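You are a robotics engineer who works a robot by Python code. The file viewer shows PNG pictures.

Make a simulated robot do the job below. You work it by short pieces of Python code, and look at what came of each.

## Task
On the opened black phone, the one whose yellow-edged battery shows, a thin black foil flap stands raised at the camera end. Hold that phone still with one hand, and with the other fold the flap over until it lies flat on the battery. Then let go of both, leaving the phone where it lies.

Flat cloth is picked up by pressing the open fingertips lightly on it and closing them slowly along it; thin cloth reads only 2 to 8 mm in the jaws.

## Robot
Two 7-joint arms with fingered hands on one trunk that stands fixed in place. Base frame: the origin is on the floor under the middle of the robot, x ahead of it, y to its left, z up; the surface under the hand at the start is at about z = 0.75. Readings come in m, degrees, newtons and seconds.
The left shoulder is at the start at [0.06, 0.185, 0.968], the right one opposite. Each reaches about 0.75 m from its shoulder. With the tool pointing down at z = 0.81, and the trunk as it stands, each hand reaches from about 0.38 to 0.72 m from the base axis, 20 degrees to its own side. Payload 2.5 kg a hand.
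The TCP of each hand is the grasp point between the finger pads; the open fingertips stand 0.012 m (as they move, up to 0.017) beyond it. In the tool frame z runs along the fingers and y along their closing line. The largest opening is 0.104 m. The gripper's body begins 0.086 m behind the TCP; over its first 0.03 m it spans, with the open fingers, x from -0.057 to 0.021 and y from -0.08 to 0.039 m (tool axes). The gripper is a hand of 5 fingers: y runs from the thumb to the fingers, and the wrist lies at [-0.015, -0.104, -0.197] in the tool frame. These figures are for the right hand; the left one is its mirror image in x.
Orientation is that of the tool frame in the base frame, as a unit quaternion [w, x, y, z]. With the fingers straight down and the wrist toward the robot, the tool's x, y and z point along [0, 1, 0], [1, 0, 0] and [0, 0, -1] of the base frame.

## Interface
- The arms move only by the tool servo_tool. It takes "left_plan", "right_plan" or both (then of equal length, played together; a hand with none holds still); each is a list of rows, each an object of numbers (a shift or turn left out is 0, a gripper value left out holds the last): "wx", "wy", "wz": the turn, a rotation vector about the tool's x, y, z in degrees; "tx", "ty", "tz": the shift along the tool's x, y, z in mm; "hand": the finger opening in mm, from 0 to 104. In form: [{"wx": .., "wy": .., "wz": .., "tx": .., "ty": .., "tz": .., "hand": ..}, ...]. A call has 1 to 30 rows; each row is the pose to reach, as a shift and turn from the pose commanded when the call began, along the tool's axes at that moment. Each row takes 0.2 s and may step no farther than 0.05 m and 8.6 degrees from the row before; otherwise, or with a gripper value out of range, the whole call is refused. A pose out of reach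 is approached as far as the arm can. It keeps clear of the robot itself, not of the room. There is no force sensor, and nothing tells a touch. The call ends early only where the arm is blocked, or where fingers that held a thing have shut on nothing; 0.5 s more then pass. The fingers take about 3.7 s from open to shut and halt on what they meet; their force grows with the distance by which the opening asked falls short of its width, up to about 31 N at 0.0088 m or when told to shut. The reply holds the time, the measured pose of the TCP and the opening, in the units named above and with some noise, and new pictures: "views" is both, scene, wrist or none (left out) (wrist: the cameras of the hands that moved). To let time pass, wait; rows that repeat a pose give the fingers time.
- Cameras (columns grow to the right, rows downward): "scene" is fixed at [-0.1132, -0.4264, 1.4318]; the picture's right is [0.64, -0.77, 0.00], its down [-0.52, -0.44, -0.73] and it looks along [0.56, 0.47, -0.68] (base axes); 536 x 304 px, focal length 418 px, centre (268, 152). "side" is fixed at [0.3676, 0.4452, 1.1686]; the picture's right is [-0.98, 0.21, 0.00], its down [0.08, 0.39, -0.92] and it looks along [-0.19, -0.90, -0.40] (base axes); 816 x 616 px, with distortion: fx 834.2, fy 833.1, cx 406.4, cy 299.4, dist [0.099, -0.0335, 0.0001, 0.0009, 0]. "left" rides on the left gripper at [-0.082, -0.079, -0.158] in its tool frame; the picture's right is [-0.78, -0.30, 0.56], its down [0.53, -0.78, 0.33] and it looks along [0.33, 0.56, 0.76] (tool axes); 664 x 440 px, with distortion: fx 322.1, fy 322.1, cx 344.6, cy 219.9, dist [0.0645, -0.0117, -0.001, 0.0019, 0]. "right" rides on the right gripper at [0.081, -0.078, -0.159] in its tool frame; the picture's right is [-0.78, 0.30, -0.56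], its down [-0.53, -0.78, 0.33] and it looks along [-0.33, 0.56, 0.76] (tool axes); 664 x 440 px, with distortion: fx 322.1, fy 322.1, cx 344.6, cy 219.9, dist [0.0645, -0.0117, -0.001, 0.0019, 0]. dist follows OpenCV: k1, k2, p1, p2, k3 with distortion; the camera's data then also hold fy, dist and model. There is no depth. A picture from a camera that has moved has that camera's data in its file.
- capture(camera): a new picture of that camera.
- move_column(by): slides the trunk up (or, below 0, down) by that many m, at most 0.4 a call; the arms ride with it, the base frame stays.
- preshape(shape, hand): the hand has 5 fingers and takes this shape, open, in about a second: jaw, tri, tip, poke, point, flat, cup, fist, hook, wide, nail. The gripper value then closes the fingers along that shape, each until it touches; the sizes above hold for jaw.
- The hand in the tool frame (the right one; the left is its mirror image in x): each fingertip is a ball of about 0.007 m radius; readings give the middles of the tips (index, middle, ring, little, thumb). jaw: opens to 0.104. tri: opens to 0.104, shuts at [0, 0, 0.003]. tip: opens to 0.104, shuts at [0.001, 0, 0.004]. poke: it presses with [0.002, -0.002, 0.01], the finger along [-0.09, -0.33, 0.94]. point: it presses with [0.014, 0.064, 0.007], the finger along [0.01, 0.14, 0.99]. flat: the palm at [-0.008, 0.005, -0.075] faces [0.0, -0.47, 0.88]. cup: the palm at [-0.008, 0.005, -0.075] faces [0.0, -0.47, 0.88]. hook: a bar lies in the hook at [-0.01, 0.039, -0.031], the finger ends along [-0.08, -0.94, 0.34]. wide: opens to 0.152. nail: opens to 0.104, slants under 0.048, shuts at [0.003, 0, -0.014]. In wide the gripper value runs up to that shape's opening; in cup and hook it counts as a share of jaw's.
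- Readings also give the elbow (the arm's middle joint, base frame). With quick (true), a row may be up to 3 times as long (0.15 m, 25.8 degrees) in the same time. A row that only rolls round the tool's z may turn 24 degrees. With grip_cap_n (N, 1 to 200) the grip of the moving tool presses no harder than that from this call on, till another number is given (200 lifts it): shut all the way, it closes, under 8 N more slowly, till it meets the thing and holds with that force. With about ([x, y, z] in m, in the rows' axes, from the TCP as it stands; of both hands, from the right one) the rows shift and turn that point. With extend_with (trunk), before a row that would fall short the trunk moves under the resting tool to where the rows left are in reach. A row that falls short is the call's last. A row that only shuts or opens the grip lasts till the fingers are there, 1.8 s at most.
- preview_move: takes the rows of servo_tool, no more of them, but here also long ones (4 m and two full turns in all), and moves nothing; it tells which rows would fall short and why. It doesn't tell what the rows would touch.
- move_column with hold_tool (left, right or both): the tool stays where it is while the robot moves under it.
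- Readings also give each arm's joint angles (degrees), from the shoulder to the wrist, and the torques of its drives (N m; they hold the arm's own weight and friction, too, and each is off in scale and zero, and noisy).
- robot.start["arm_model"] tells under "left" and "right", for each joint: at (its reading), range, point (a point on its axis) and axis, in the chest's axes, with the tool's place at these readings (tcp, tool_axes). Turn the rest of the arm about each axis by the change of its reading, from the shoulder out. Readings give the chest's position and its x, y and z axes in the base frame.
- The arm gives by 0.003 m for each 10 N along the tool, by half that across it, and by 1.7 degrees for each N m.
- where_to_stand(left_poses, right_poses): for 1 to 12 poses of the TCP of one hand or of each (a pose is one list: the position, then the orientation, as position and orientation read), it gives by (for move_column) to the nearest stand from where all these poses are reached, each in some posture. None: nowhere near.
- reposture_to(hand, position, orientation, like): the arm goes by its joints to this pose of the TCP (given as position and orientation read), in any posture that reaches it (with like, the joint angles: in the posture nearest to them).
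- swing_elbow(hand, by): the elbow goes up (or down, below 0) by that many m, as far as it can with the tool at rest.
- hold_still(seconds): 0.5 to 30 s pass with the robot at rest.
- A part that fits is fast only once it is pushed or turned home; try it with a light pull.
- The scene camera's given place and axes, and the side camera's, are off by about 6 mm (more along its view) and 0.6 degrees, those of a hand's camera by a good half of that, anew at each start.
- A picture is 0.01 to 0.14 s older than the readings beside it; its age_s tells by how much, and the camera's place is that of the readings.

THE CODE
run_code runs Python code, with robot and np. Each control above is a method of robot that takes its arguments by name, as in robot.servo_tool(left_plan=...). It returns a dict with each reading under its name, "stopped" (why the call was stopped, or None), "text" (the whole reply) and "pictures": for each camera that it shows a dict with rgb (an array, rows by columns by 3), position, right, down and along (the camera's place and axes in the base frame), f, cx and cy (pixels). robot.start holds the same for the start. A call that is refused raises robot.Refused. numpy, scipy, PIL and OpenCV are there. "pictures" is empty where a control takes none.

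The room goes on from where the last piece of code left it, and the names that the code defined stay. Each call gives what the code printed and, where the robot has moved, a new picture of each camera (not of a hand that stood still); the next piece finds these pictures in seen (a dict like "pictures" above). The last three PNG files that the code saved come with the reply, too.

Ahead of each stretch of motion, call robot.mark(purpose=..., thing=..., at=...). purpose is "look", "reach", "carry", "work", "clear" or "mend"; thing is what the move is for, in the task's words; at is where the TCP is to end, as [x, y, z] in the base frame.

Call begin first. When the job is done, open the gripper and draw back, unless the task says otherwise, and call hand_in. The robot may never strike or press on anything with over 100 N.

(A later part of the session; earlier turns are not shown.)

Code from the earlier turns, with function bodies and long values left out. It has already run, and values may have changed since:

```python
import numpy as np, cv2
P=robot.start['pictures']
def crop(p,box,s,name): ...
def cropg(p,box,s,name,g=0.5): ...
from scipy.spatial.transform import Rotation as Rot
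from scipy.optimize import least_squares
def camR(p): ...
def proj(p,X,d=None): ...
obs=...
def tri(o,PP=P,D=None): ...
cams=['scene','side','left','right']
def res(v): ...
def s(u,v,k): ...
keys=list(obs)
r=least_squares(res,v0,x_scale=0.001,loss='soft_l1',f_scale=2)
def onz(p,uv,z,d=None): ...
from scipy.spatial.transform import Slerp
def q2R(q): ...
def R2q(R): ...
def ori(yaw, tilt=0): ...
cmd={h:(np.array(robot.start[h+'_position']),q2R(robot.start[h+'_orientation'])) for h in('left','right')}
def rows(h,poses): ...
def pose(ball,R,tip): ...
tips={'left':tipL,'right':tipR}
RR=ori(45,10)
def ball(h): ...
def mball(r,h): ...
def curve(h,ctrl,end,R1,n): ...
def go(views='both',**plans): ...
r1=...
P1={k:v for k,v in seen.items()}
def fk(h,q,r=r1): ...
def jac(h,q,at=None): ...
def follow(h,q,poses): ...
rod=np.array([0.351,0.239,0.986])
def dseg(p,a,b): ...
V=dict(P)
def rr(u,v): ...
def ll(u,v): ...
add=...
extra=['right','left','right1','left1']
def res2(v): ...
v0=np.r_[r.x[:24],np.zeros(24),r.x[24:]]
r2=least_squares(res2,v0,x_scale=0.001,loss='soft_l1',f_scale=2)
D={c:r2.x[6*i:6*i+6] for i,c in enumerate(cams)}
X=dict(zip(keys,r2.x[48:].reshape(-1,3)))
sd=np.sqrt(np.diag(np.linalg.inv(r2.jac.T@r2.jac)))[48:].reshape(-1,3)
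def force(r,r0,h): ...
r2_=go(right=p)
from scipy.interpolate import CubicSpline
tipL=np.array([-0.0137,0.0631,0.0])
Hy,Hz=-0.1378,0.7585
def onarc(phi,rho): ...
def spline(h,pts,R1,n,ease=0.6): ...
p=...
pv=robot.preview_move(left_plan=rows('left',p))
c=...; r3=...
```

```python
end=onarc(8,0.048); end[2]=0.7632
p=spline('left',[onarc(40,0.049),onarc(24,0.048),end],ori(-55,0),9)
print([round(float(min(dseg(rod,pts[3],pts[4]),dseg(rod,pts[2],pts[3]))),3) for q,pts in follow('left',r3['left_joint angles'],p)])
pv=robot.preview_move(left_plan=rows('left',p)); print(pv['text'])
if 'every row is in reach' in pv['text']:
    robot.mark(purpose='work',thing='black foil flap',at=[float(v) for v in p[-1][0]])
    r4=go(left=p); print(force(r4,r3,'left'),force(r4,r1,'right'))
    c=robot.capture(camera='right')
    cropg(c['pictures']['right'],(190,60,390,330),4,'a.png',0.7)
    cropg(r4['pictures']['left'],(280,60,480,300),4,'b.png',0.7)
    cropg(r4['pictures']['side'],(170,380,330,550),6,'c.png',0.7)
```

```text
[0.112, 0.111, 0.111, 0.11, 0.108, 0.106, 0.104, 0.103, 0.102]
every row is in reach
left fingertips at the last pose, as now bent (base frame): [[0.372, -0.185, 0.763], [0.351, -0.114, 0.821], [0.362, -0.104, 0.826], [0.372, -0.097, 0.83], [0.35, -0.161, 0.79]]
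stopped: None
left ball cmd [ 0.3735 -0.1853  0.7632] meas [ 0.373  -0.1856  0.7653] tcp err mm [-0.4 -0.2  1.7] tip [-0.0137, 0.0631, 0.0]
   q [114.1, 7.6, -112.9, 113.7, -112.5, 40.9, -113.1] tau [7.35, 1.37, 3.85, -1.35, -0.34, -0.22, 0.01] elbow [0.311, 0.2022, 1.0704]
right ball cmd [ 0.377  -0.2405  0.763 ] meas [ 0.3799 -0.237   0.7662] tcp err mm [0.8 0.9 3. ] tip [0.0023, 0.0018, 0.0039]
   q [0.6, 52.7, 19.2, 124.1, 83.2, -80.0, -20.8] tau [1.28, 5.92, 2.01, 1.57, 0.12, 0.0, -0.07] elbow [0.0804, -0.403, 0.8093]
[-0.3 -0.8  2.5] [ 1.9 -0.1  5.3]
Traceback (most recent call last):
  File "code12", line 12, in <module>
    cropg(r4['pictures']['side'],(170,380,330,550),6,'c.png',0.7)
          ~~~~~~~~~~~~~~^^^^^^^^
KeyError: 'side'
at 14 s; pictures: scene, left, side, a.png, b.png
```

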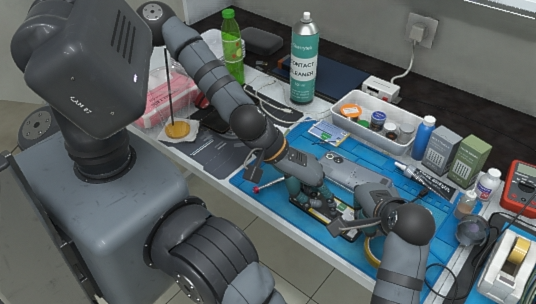

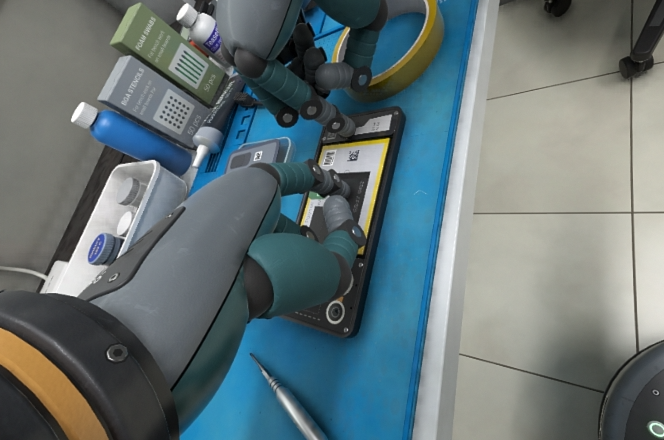

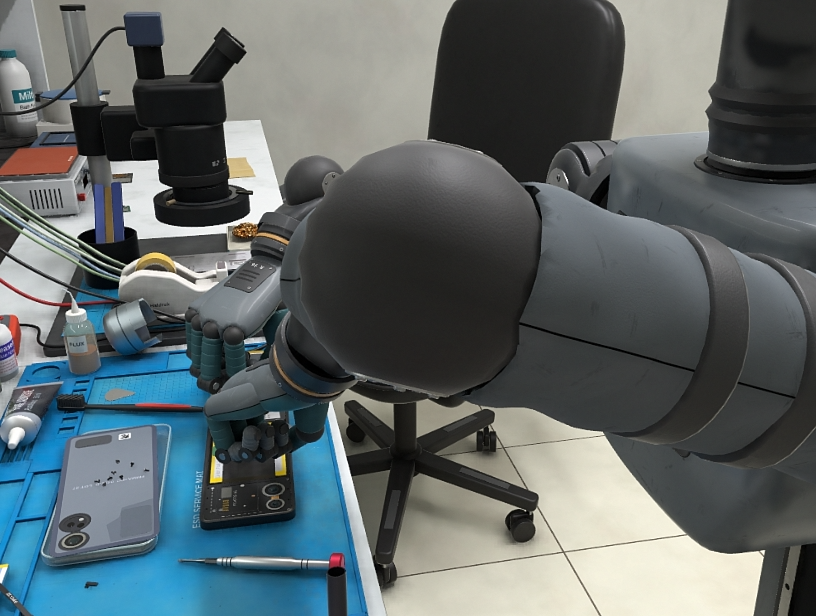

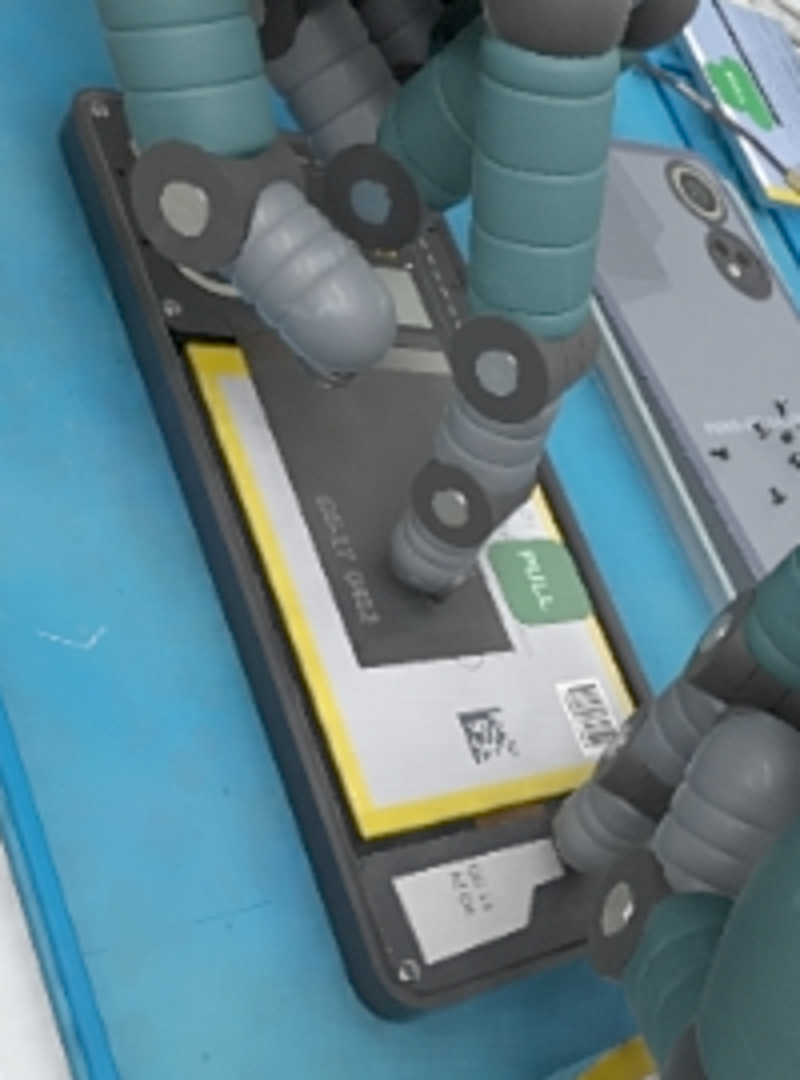

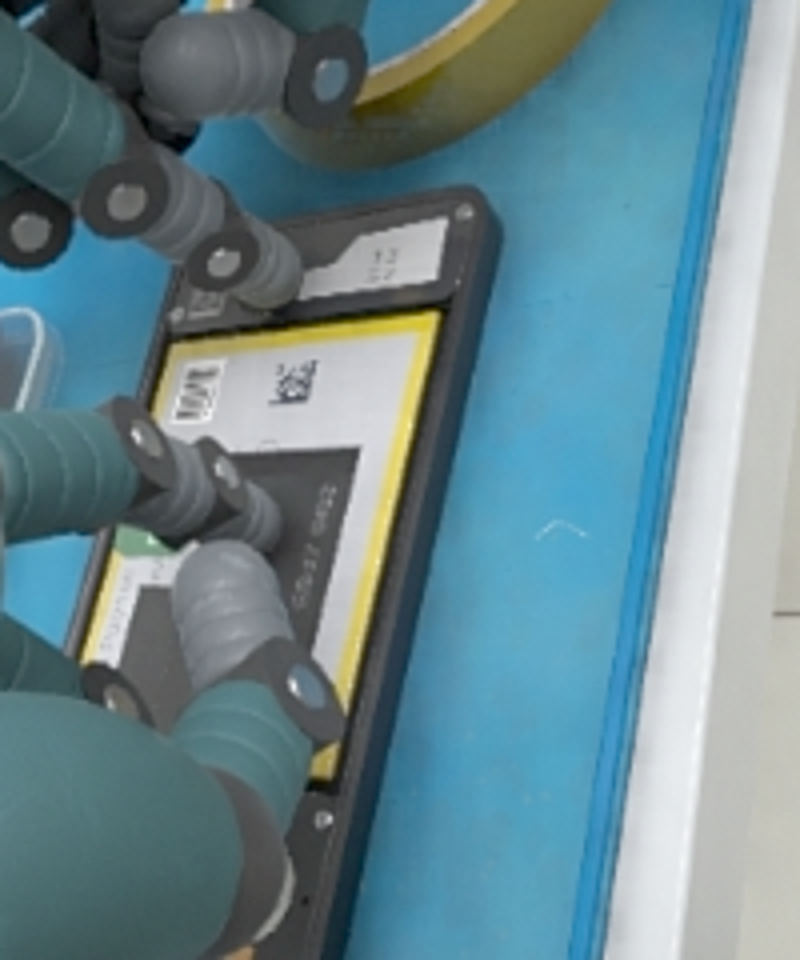

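```python
Pflat=c['pictures']['right']
p=curve('left',[0.3735,-0.185,0.795],[0.374,-0.160,0.810],ori(-55,0),6)
robot.mark(purpose='clear',thing='black foil flap',at=[float(v) for v in p[-1][0]])
r5=go(left=p)
c=robot.capture(camera='right'); cs_=robot.capture(camera='side')
cropg(c['pictures']['right'],(190,60,390,330),4,'a.png',0.7)
cropg(r5['pictures']['left'],(280,80,480,320),4,'b.png',0.7)
cropg(cs_['pictures']['side'],(170,380,330,550),6,'c.png',0.7)
```

```text
stopped: None
left ball cmd [ 0.374 -0.16   0.81 ] meas [ 0.3737 -0.1596  0.8101] tcp err mm [-0.2  0.5  0. ] tip [-0.0137, 0.0631, 0.0]
   q [121.2, 14.4, -110.5, 117.5, -100.8, 41.2, -121.6] tau [7.8, 0.85, 4.54, -2.09, -0.33, -0.44, -0.02] elbow [0.2911, 0.2346, 1.1008]
right ball cmd [ 0.377  -0.2405  0.763 ] meas [ 0.3801 -0.2388  0.7665] tcp err mm [ 1.1 -0.   2.4] tip [0.0018, 0.0013, 0.0029]
   q [0.4, 52.6, 19.2, 124.1, 83.1, -79.8, -20.9] tau [1.79, 6.5, 2.45, 1.52, -0.06, -0.35, -0.04] elbow [0.0804, -0.4027, 0.8092]
at 15 s; pictures: scene, left, side, a.png, b.png, c.png
```

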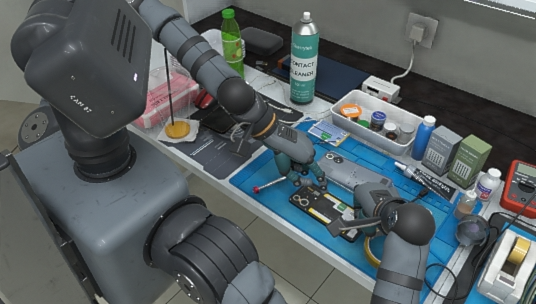

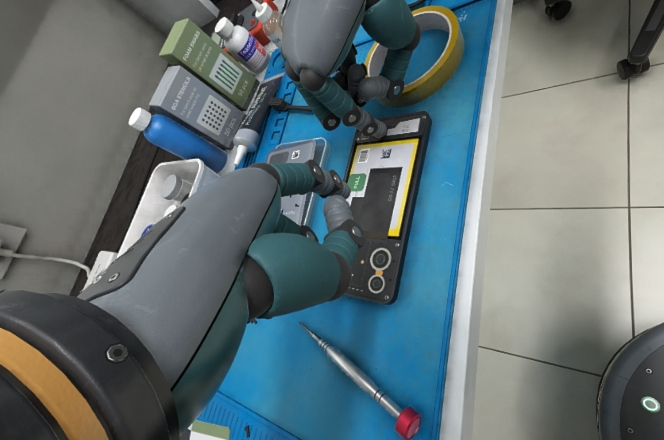

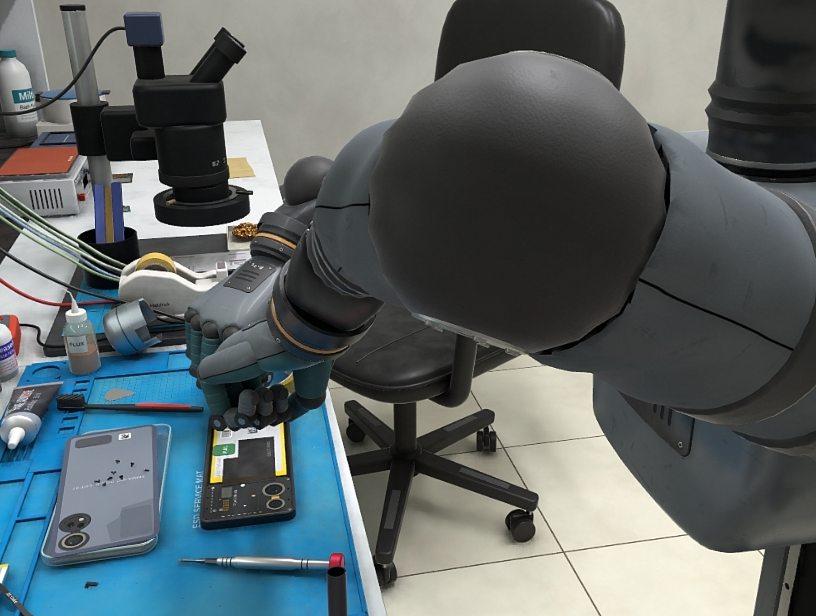

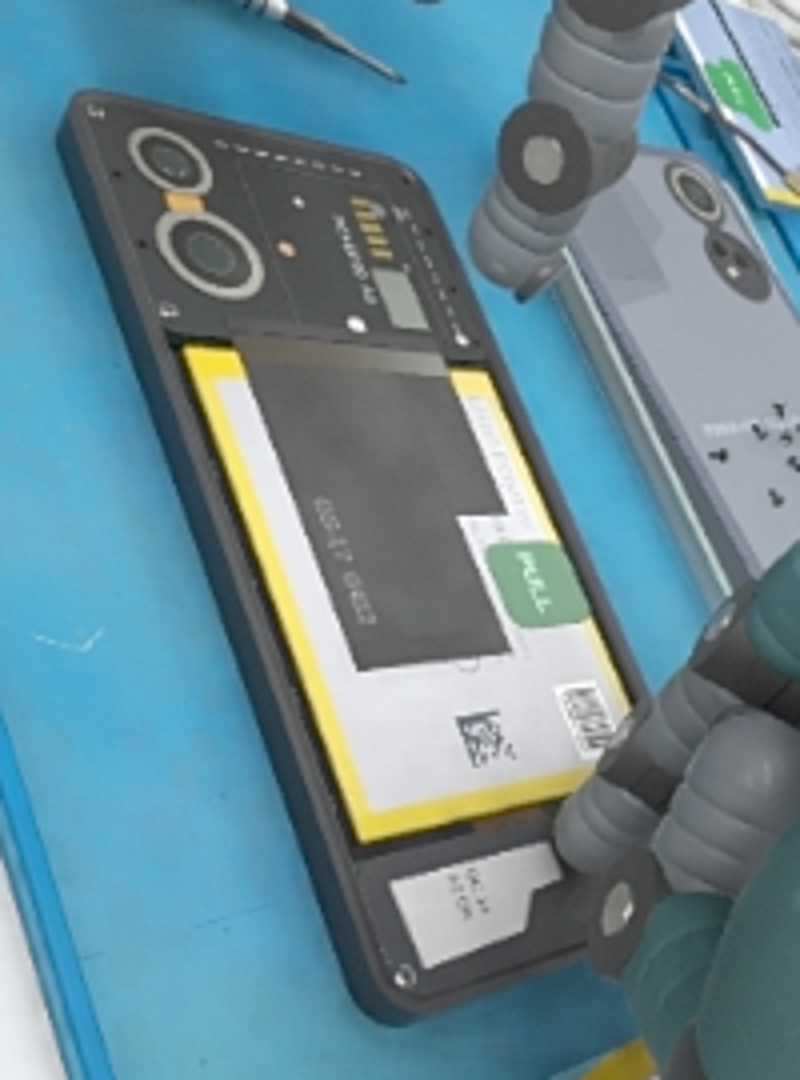

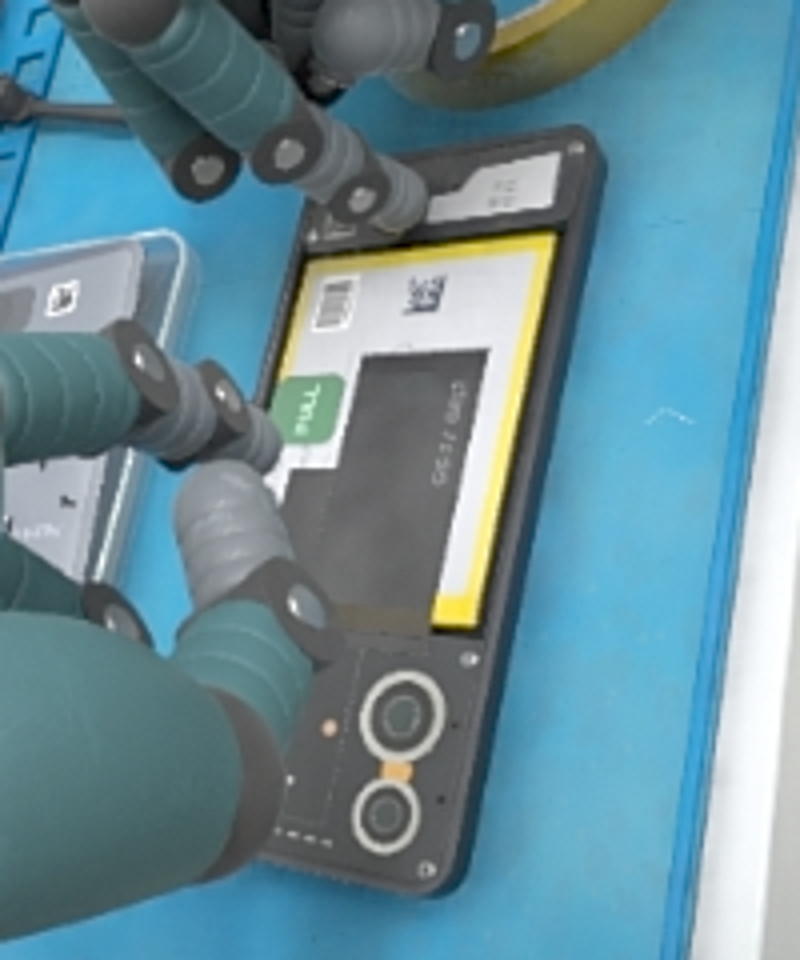

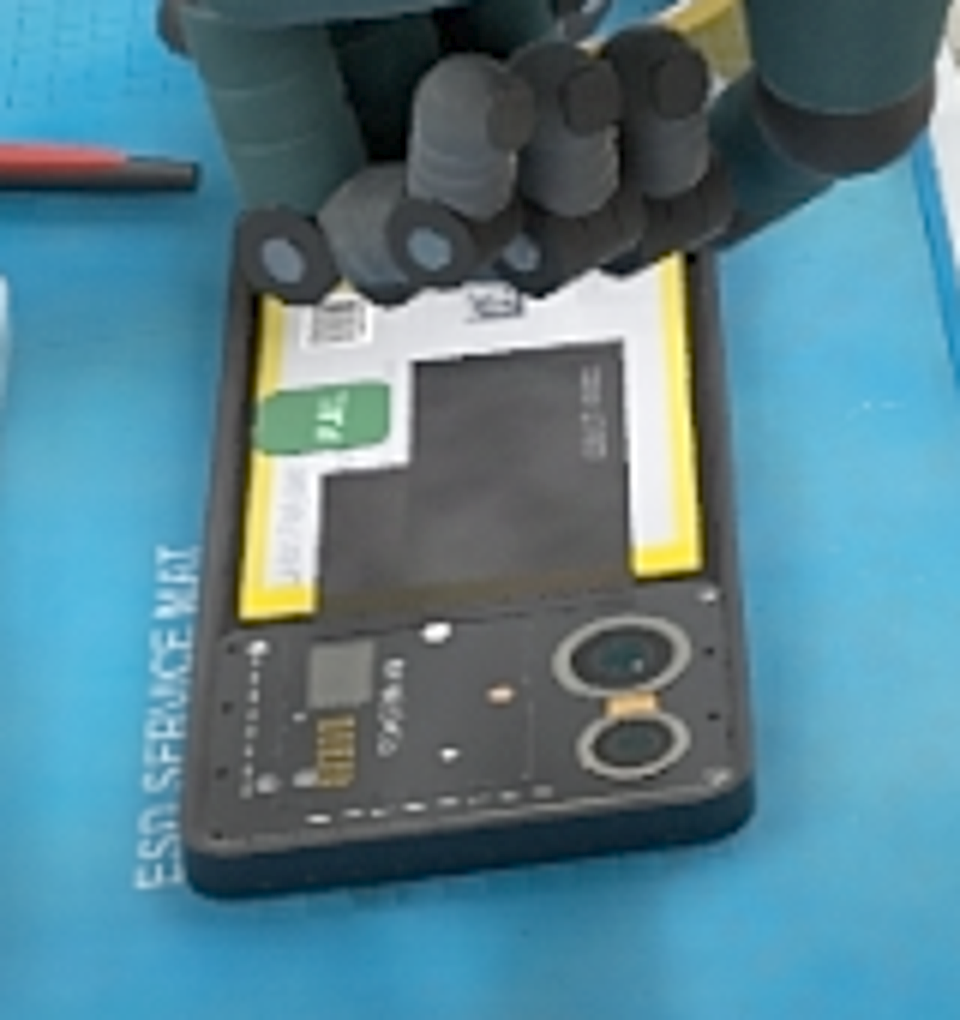

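```python
W={'right':c['pictures']['right'],'left':r5['pictures']['left'],'side':cs_['pictures']['side']}
def o3(r_,l_,s_): 
    d=dict(right=(190+r_[0]/4,60+r_[1]/4),side=(170+s_[0]/6,380+s_[1]/6))
    if l_: d['left']=(280+l_[0]/4,80+l_[1]/4)
    return d
Z={}
for k,o in {'tip near':o3((357,672),(489,348),(622,340)),'tip far':o3((511,654),(361,354),(412,362)),'step':o3((507,514),(289,470),(320,474)),'battery B':o3((181,347),(477,627),(701,570)),'pull':o3((540,584),(308,408),(322,418))}.items():
    Z[k]=tri(o,W,D)[0]; print(k,Z[k].round(4))
pl=curve('left',[0.376,-0.14,0.87],[0.39,-0.08,0.92],ori(-35,0),10)
prr=curve('right',[0.377,-0.2405,0.87],[0.37,-0.31,0.92],ori(25,0),10)
print([round(float(min(dseg(rod,pts[3],pts[4]),dseg(rod,pts[4],pts[5]))),3) for q,pts in follow('left',r5['left_joint angles'],pl)])
pv=robot.preview_move(left_plan=rows('left',pl),right_plan=rows('right',prr)); print(pv['text'])
if 'every row is in reach' in pv['text'] and max(Z[k][2] for k in('tip near','tip far','step'))-Z['battery B'][2]<0.0025:
    robot.mark(purpose='clear',thing='opened black phone',at=[float(v) for v in prr[-1][0]])
    r6=go(left=pl,right=prr)
    robot.preshape(shape='jaw',hand='right'); e=robot.preshape(shape='jaw',hand='left'); print(e['text'])
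    f=robot.capture(camera='side')['pictures']['side']; g=robot.capture(camera='scene')['pictures']['scene']
    cropg(f,(170,380,330,550),6,'a.png',0.7); cropg(g,(270,160,390,250),8,'b.png',0.8)
```

```text
tip near [ 0.3555 -0.1988  0.759 ]
tip far [ 0.3862 -0.2002  0.7589]
step [ 0.3994 -0.1734  0.7589]
battery B [ 0.3484 -0.1396  0.7585]
pull [ 0.3989 -0.1882  0.7589]
[0.124, 0.13, 0.14, 0.15, 0.161, 0.171, 0.18, 0.186, 0.19, 0.192]
every row is in reach
left fingertips at the last pose, as now bent (base frame): [[0.388, -0.079, 0.92], [0.344, -0.019, 0.977], [0.351, -0.006, 0.982], [0.358, 0.004, 0.986], [0.36, -0.064, 0.946]]
right fingertips at the last pose, as now bent (base frame): [[0.373, -0.307, 0.92], [0.372, -0.32, 0.971], [0.376, -0.335, 0.979], [0.379, -0.347, 0.985], [0.367, -0.306, 0.964]]
stopped: None
left ball cmd [ 0.39 -0.08  0.92] meas [ 0.3881 -0.0794  0.9178] tcp err mm [-2.   0.5 -2.3] tip [-0.0137, 0.0631, 0.0]
   q [138.5, 27.6, -102.6, 121.8, -80.5, 58.2, -117.4] tau [6.29, -0.12, 3.91, -3.46, -0.58, -0.49, -0.01] elbow [0.2285, 0.2928, 1.1487]
right ball cmd [ 0.37 -0.31  0.92] meas [ 0.3706 -0.307   0.9202] tcp err mm [ 0.3  0.7 -0.1] tip [0.004, -0.0002, 0.0032]
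   q [48.4, 76.7, -4.1, 112.8, 95.0, -98.0, 5.9] tau [3.59, 4.68, 3.5, 0.73, -0.12, 0.79, 0.03] elbow [0.1206, -0.4452, 0.9387]
clock: 19.8
left_position: [0.3442, -0.0323, 0.9174]
left_orientation: [0.0, 0.887, 0.462, 0.001]
left_finger_gap: 0.0943
left_shape: jaw
left_fingertips: [[-0.0072, 0.0592, 0.003], [0.011, 0.0551, 0.0042], [0.0269, 0.0506, 0.0016], [0.0432, 0.0474, -0.0152], [-0.0011, -0.0555, 0.0031]]
left_joint angles: [138.5, 27.6, -102.6, 121.8, -80.5, 58.2, -117.4]
left_joint torques: [6.76, 0.7, 3.95, -3.24, -0.61, -0.38, -0.03]
left_elbow: [0.2285, 0.2928, 1.1487]
right_position: [0.3725, -0.3103, 0.9233]
right_orientation: [0.001, 0.538, 0.843, -0.001]
right_finger_gap: 0.1012
right_shape: jaw
right_fingertips: [[0.006, 0.0599, 0.0029], [-0.0109, 0.0586, 0.0048], [-0.0266, 0.0592, 0.0], [-0.0432, 0.057, -0.019], [0.0005, -0.0596, 0.0015]]
right_joint angles: [48.3, 76.6, -4.0, 112.8, 95.0, -98.0, 5.9]
right_joint torques: [3.75, 5.22, 3.72, 0.55, -0.03, 0.87, -0.01]
right_elbow: [0.1218, -0.4464, 0.9378]
trunk travel left (down, up): [-0.523, 0.327]
chest position: [0.0031, -0.0018, 0.9683]
chest axes: [[1.0, 0.0, -0.0028], [0.0, 1.0, 0.0016], [0.0028, -0.0016, 1.0]]
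at 20 s; pictures: scene, right, left, side, a.png, b.png
```

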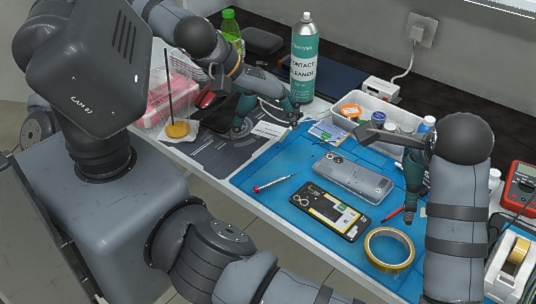

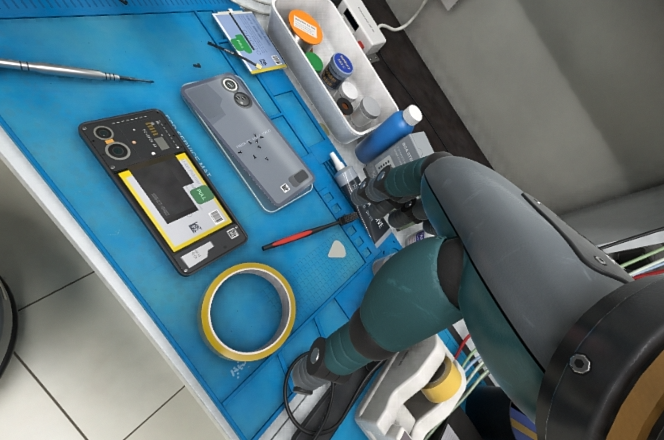

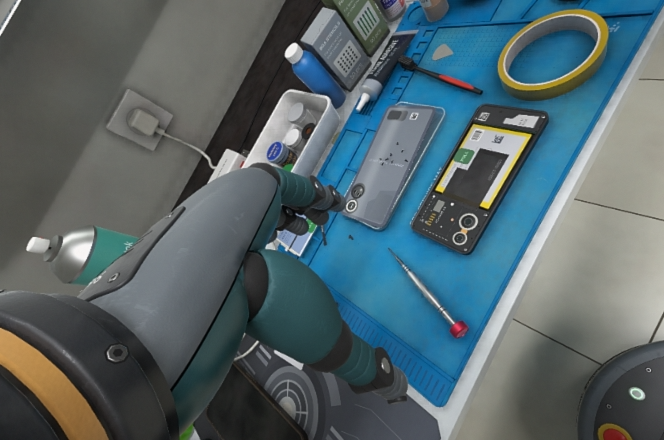

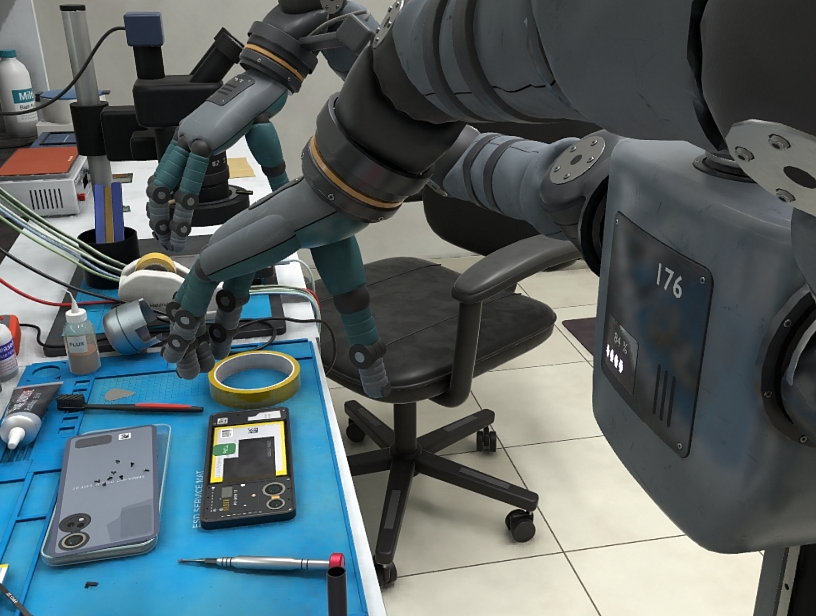

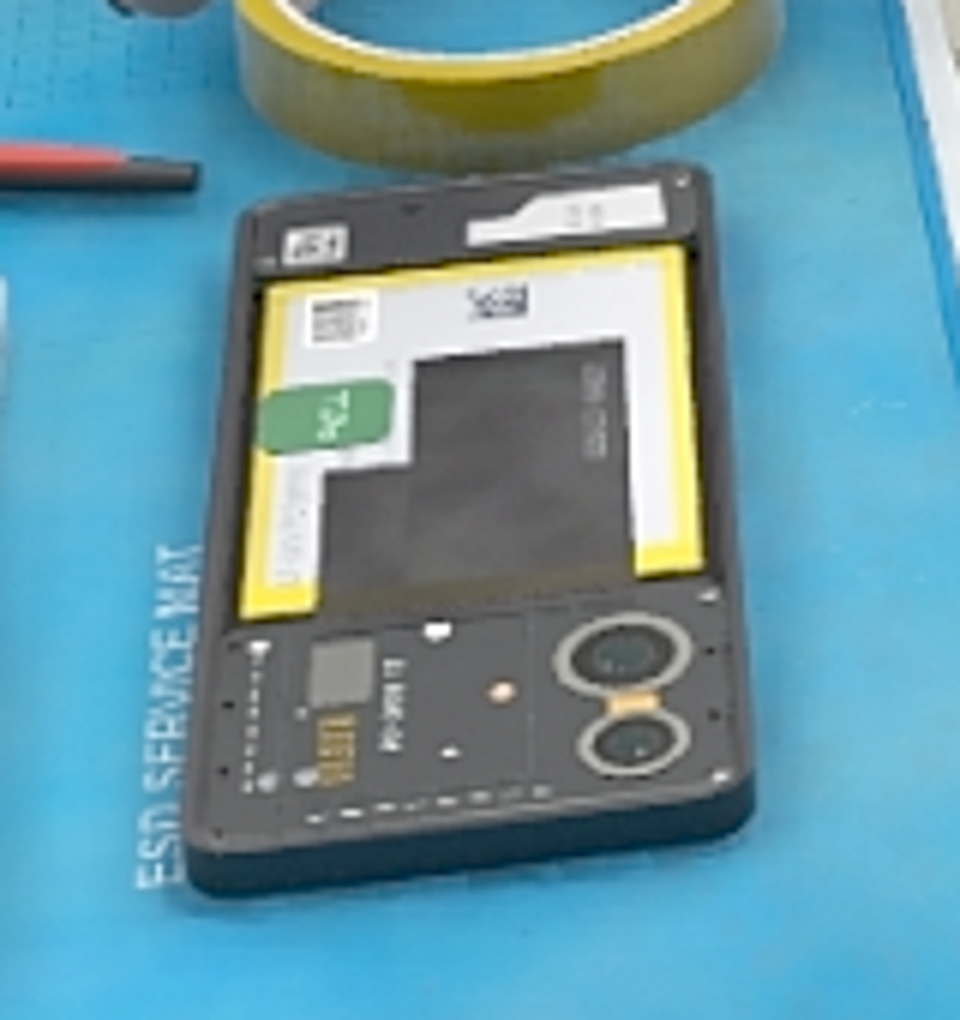

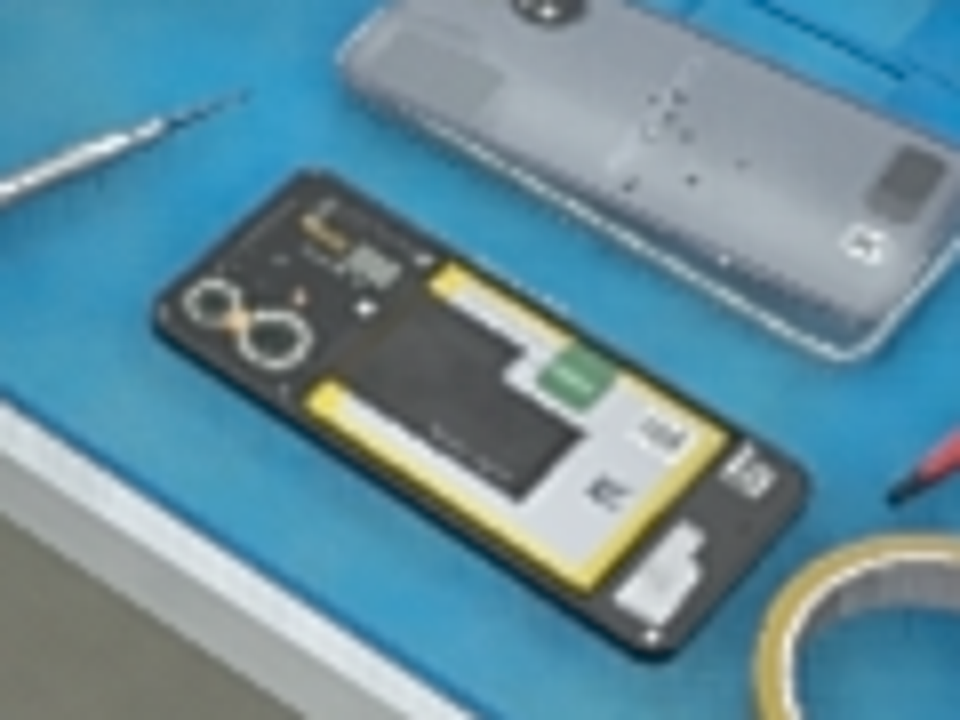

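Request:
hand_in()

```text
Handed in.
```

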